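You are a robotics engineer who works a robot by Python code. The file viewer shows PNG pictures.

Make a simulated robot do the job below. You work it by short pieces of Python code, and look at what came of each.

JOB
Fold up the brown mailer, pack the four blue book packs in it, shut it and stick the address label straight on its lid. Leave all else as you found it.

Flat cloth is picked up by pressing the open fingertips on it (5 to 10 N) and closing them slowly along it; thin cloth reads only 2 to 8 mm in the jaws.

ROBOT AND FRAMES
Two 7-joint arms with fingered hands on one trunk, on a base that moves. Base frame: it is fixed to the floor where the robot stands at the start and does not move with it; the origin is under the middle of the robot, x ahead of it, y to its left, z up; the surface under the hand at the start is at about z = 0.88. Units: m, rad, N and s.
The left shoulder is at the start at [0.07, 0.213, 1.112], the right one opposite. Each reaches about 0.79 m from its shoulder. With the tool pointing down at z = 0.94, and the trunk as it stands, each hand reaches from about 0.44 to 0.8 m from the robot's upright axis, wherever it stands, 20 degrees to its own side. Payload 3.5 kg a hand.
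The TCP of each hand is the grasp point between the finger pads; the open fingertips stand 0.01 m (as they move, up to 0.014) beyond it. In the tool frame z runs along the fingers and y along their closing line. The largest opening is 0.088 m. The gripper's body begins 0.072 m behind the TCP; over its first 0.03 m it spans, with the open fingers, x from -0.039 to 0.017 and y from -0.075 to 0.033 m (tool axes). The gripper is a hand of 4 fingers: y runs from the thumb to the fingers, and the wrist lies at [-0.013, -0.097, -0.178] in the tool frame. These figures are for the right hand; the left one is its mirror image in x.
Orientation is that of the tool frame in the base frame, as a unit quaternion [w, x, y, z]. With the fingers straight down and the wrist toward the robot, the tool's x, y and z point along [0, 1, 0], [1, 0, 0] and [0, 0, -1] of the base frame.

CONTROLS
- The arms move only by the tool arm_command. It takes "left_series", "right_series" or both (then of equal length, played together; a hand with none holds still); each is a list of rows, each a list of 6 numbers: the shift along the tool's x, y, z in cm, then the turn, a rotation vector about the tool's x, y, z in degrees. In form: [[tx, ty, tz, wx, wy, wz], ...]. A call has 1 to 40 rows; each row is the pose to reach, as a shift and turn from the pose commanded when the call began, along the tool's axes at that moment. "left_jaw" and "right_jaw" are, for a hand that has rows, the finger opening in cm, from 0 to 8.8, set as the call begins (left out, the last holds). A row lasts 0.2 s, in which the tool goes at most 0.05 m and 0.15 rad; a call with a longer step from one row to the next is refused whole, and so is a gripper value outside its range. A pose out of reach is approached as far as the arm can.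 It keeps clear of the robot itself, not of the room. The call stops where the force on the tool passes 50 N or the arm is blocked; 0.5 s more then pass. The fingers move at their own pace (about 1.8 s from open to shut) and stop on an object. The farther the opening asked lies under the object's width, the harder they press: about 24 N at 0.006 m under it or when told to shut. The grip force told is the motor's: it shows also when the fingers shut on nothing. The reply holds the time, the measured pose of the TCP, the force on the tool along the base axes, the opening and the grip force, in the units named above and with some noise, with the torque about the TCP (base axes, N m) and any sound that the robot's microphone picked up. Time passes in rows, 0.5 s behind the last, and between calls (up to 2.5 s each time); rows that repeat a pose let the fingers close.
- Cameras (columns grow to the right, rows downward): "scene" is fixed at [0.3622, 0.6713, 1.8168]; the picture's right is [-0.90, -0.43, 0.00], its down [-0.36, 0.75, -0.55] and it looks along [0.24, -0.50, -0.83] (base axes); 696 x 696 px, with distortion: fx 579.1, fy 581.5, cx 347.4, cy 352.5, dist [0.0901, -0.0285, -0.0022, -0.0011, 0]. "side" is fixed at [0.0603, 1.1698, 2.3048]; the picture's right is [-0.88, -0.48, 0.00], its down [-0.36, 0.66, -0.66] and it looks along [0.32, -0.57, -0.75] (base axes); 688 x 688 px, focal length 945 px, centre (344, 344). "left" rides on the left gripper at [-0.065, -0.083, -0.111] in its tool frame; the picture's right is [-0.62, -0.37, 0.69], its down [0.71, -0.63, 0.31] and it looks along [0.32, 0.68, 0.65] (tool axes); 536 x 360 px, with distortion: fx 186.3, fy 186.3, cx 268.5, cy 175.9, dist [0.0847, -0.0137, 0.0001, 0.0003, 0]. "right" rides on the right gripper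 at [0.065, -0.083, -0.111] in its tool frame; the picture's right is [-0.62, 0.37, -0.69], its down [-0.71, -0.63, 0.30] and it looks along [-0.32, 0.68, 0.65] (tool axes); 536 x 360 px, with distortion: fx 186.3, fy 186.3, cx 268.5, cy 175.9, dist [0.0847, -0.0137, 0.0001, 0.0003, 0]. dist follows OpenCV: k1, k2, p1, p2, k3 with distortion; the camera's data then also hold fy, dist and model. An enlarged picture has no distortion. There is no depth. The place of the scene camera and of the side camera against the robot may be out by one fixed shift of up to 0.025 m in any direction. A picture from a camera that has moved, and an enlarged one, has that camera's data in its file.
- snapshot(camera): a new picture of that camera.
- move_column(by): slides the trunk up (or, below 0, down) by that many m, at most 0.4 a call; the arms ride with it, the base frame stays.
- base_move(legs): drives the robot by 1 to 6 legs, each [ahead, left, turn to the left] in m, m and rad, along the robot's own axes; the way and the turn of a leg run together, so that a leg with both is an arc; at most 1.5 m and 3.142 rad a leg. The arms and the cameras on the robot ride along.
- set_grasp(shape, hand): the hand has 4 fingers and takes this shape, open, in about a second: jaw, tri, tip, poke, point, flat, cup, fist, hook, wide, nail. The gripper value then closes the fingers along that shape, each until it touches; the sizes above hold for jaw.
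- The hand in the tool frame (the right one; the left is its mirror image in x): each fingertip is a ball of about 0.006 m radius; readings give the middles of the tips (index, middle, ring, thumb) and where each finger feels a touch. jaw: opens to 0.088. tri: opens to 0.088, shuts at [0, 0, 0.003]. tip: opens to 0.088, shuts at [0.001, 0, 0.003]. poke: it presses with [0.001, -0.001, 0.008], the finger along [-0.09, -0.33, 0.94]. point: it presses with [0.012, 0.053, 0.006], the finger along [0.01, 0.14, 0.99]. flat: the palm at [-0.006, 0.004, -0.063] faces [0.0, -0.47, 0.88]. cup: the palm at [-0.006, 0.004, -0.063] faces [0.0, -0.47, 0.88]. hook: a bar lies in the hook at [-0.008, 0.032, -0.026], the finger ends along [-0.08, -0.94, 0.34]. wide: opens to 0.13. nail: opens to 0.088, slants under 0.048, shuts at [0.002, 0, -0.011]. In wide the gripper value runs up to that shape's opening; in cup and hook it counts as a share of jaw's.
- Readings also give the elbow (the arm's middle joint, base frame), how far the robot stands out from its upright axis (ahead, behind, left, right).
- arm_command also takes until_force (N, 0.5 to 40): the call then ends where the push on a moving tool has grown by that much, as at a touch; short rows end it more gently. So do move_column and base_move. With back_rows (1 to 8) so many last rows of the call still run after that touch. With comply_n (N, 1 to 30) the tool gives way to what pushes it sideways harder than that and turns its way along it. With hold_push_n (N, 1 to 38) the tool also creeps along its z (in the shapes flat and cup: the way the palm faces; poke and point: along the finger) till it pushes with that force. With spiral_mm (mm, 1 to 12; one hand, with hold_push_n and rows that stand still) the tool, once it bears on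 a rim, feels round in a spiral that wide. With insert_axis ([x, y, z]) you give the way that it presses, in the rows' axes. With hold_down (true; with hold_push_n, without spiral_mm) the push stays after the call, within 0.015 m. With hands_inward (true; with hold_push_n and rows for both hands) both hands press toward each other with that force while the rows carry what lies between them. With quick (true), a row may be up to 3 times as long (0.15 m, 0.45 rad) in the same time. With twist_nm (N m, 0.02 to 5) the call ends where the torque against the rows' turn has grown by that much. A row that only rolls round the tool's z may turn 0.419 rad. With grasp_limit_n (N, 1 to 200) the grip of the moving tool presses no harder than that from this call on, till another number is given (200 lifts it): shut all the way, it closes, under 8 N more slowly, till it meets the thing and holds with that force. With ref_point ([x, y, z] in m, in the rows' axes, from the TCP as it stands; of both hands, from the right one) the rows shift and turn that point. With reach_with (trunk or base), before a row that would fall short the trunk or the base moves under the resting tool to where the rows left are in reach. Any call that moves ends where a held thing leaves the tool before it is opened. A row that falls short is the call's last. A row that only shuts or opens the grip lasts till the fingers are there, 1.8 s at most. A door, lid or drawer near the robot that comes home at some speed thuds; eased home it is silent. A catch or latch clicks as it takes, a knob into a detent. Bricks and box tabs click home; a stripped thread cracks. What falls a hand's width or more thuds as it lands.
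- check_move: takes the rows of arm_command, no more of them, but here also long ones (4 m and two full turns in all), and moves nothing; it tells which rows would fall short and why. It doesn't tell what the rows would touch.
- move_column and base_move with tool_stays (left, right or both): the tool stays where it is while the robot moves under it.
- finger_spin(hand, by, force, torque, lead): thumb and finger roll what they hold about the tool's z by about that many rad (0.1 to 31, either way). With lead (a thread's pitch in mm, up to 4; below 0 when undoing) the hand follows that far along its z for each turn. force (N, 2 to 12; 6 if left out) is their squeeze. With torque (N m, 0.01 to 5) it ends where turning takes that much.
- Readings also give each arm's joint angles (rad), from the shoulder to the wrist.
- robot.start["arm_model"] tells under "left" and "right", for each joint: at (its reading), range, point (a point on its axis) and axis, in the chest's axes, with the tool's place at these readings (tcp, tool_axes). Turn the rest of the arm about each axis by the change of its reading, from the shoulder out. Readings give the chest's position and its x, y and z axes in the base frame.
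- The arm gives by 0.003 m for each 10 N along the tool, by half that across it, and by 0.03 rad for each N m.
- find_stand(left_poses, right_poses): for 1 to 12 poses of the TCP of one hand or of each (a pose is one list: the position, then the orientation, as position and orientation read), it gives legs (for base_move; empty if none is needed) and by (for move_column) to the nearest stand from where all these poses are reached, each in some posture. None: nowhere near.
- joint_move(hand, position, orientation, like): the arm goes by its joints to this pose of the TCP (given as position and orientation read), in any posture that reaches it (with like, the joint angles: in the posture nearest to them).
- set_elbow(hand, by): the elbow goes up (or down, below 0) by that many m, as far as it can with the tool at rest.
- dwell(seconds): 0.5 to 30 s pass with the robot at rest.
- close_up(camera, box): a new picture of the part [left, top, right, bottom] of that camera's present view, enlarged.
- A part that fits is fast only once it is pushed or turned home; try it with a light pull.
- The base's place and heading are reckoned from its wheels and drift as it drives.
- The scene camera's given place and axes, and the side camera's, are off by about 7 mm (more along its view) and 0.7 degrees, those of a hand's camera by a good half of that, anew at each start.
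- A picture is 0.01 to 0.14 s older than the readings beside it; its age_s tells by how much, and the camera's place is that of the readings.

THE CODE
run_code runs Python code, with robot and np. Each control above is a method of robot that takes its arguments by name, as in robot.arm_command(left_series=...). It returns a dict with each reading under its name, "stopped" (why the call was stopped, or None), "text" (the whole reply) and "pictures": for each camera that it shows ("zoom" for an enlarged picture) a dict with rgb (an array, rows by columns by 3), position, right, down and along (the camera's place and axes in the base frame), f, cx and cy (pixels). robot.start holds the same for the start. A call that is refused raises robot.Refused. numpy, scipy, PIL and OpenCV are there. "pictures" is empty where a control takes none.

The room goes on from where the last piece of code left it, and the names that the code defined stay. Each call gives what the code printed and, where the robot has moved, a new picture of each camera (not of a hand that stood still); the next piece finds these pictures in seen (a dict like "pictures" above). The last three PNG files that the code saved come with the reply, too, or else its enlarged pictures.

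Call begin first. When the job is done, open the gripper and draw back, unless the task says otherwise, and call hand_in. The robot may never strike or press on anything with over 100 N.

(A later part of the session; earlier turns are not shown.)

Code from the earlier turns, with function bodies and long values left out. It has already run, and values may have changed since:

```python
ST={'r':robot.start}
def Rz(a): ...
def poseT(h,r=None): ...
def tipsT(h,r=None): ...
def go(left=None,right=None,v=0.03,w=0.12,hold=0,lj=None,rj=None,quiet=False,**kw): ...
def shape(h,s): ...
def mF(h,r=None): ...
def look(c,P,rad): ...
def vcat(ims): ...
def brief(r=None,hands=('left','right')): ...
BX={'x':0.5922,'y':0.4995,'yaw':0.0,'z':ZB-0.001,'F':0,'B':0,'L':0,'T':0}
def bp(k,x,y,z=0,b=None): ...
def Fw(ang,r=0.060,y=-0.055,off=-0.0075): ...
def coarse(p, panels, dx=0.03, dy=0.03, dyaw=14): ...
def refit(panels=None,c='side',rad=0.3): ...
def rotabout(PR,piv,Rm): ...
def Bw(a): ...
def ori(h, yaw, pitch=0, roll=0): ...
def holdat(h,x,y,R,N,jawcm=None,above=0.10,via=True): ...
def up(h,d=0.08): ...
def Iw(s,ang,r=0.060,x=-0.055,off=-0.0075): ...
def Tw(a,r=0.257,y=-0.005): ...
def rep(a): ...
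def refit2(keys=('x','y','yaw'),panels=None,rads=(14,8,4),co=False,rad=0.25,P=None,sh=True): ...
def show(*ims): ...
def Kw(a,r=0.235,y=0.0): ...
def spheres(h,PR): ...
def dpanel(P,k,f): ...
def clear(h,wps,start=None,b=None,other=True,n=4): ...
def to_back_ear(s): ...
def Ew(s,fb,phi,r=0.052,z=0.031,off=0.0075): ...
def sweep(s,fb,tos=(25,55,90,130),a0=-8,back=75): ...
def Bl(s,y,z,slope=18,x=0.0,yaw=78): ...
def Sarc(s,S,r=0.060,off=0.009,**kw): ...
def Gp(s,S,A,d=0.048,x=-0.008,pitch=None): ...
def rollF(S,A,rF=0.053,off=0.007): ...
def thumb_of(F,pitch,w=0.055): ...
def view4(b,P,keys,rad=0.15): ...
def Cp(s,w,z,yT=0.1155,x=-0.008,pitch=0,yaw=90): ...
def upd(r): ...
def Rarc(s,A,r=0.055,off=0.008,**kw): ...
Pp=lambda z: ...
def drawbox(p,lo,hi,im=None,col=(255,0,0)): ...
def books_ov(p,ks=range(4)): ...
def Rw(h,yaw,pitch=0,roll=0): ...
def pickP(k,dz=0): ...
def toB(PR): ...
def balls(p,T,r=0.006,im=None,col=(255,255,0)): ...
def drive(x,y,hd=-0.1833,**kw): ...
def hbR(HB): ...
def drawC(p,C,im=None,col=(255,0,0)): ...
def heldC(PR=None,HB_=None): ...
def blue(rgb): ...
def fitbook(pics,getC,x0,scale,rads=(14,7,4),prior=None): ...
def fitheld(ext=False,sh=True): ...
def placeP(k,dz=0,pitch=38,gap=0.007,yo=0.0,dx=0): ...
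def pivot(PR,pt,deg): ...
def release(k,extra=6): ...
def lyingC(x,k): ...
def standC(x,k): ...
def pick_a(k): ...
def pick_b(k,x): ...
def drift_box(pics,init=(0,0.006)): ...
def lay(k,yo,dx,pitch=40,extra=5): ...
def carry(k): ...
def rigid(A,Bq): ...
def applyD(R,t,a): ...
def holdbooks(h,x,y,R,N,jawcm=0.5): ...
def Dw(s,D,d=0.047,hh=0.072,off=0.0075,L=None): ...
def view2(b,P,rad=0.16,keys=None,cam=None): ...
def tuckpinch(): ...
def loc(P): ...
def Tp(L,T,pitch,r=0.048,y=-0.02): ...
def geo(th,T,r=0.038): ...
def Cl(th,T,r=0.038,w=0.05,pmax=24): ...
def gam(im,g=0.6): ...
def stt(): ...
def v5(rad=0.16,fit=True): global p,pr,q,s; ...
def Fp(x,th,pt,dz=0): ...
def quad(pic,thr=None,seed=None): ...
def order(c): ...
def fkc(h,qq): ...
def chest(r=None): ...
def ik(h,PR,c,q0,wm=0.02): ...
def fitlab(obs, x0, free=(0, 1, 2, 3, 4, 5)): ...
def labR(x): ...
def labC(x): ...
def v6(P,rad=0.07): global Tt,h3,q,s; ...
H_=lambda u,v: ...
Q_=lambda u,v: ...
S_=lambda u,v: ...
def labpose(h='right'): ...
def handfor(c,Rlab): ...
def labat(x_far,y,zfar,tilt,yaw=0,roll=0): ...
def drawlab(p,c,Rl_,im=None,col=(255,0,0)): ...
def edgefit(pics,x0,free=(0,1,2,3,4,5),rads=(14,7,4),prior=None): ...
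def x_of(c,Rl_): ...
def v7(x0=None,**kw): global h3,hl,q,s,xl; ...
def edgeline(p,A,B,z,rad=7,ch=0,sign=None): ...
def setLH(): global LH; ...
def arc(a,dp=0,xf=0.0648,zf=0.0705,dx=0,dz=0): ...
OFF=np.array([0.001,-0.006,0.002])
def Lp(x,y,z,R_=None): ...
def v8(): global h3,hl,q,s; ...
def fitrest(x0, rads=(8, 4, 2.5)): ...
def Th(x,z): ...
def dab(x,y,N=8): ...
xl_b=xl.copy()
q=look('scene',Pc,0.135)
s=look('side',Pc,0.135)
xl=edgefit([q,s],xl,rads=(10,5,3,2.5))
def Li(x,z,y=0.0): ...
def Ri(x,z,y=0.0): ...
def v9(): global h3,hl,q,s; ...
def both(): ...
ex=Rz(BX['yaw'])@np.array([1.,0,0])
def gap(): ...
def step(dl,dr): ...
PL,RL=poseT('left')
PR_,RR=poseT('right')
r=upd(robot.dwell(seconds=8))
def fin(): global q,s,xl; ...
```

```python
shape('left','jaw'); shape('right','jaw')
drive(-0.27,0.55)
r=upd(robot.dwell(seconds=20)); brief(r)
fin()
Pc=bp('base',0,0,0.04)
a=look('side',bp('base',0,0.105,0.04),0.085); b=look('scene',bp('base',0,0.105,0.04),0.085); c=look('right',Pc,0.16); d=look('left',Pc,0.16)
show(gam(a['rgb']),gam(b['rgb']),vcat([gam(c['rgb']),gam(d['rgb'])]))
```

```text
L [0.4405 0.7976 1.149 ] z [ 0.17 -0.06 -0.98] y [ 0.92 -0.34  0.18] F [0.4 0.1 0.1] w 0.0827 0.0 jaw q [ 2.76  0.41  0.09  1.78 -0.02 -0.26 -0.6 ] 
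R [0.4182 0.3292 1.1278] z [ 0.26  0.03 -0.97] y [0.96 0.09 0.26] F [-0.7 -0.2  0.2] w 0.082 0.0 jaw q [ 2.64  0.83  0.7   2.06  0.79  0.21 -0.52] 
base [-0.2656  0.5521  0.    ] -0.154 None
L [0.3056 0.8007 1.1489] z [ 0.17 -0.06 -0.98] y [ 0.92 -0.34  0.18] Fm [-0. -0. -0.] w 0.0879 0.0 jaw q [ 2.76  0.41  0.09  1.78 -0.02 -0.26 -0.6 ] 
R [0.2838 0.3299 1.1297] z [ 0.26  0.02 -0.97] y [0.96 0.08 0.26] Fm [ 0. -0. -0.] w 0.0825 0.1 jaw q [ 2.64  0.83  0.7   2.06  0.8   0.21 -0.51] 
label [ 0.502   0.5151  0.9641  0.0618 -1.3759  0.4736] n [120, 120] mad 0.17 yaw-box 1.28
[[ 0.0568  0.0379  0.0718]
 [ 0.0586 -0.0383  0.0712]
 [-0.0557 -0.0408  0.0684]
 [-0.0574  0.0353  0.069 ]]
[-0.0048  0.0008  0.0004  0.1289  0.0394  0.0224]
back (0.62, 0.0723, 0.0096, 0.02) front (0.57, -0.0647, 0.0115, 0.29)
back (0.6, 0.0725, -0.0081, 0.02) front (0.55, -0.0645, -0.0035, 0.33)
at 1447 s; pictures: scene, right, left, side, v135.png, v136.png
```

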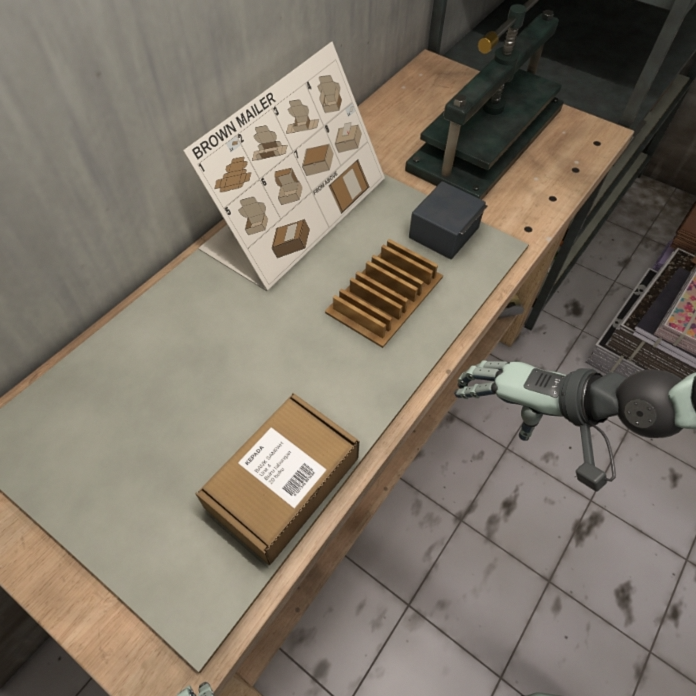

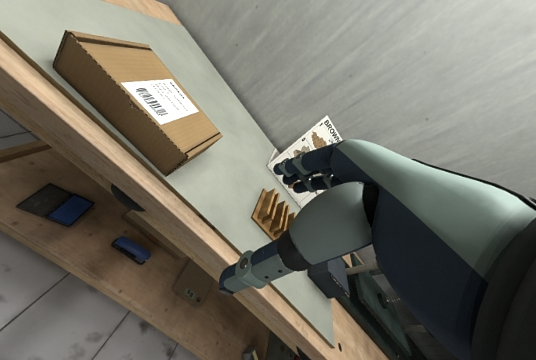

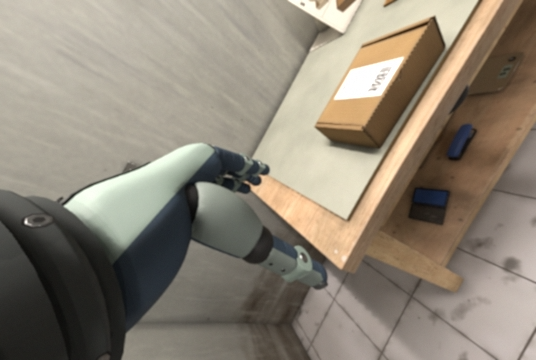

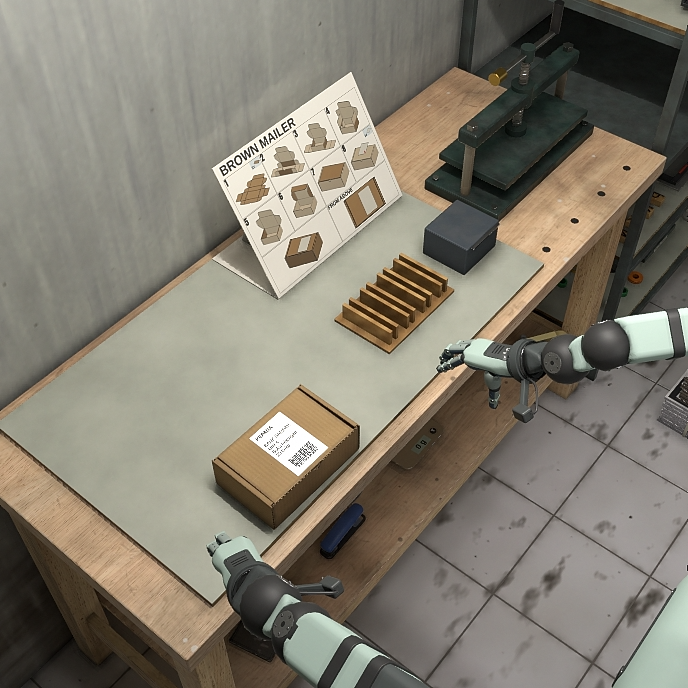

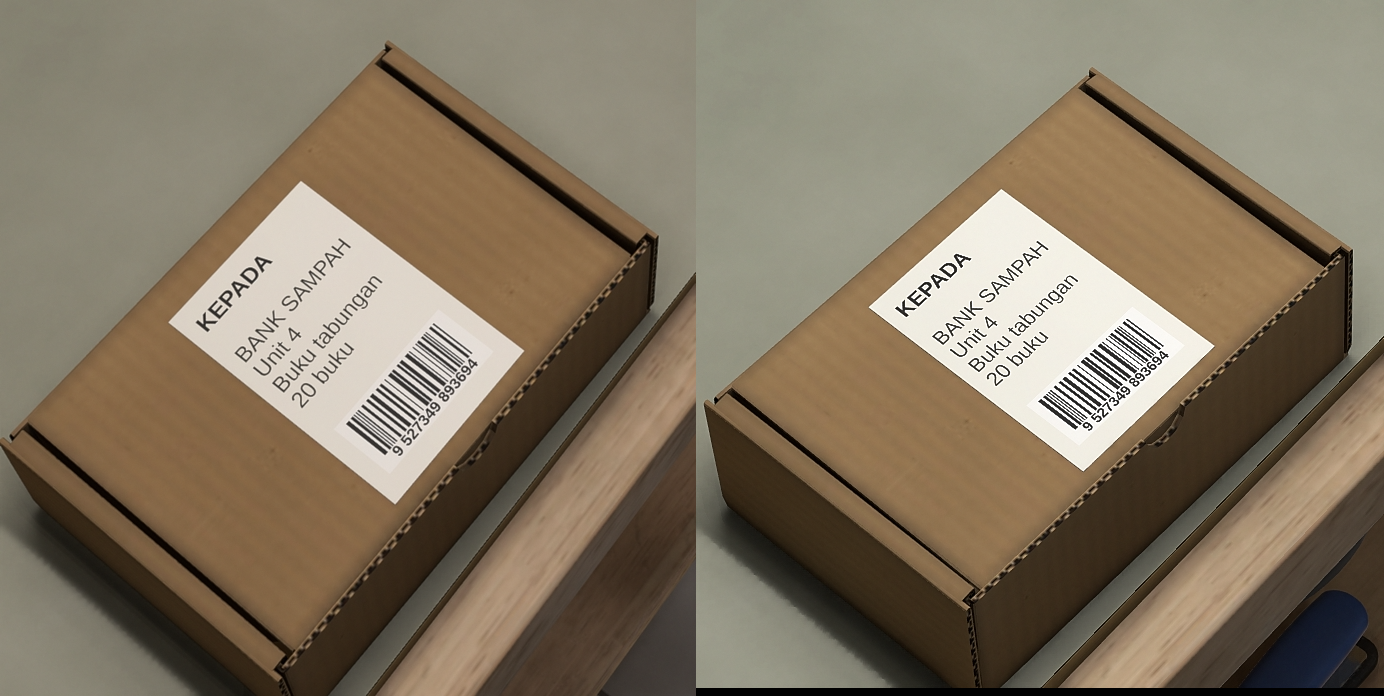

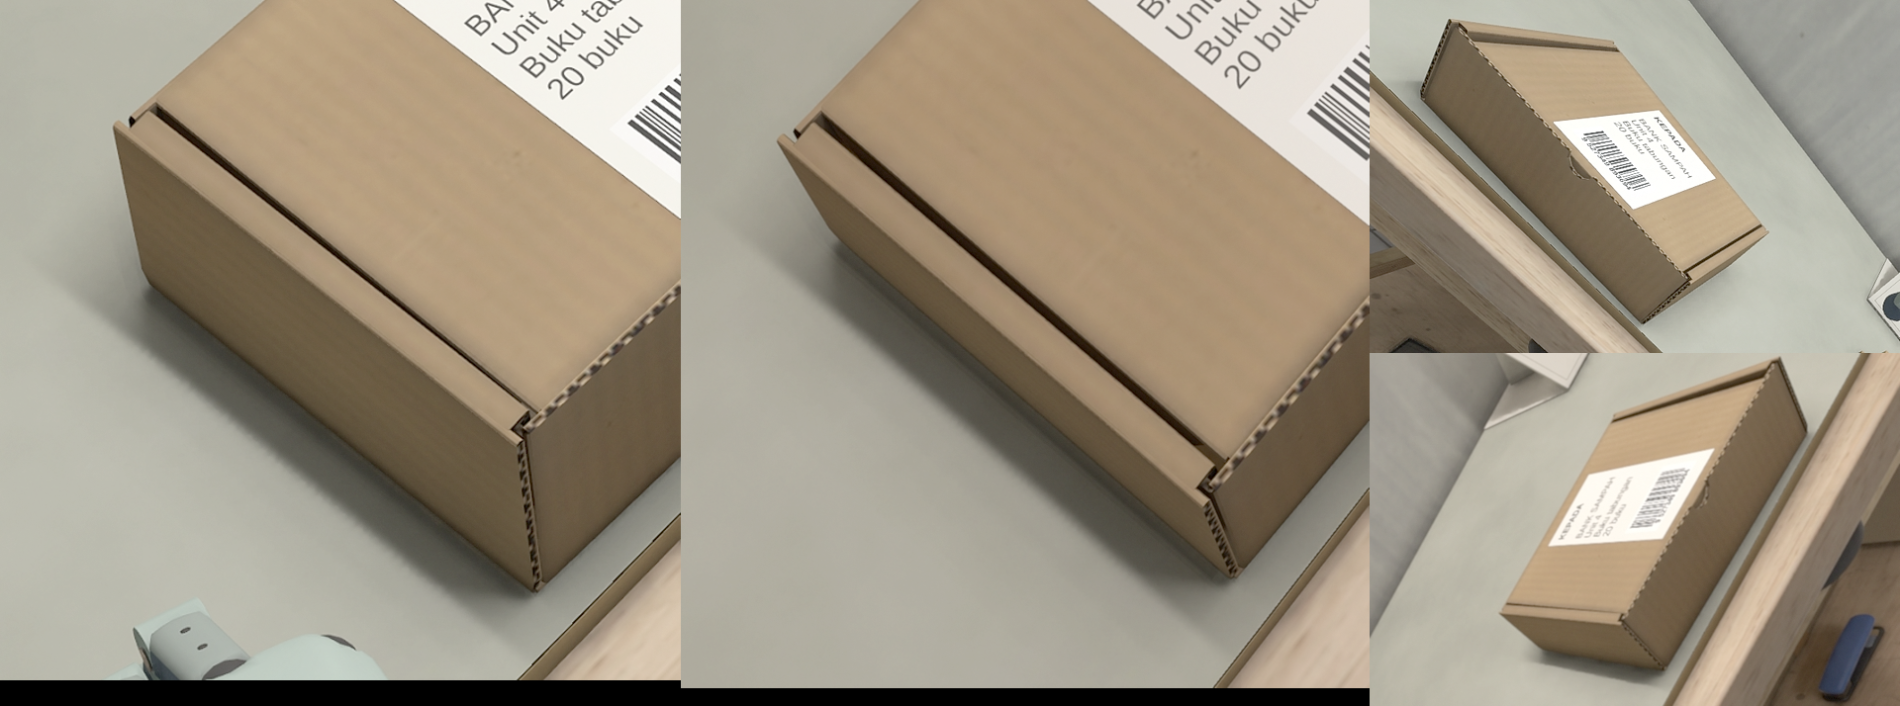

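Request:
hand_in()

```text
Handed in.
```

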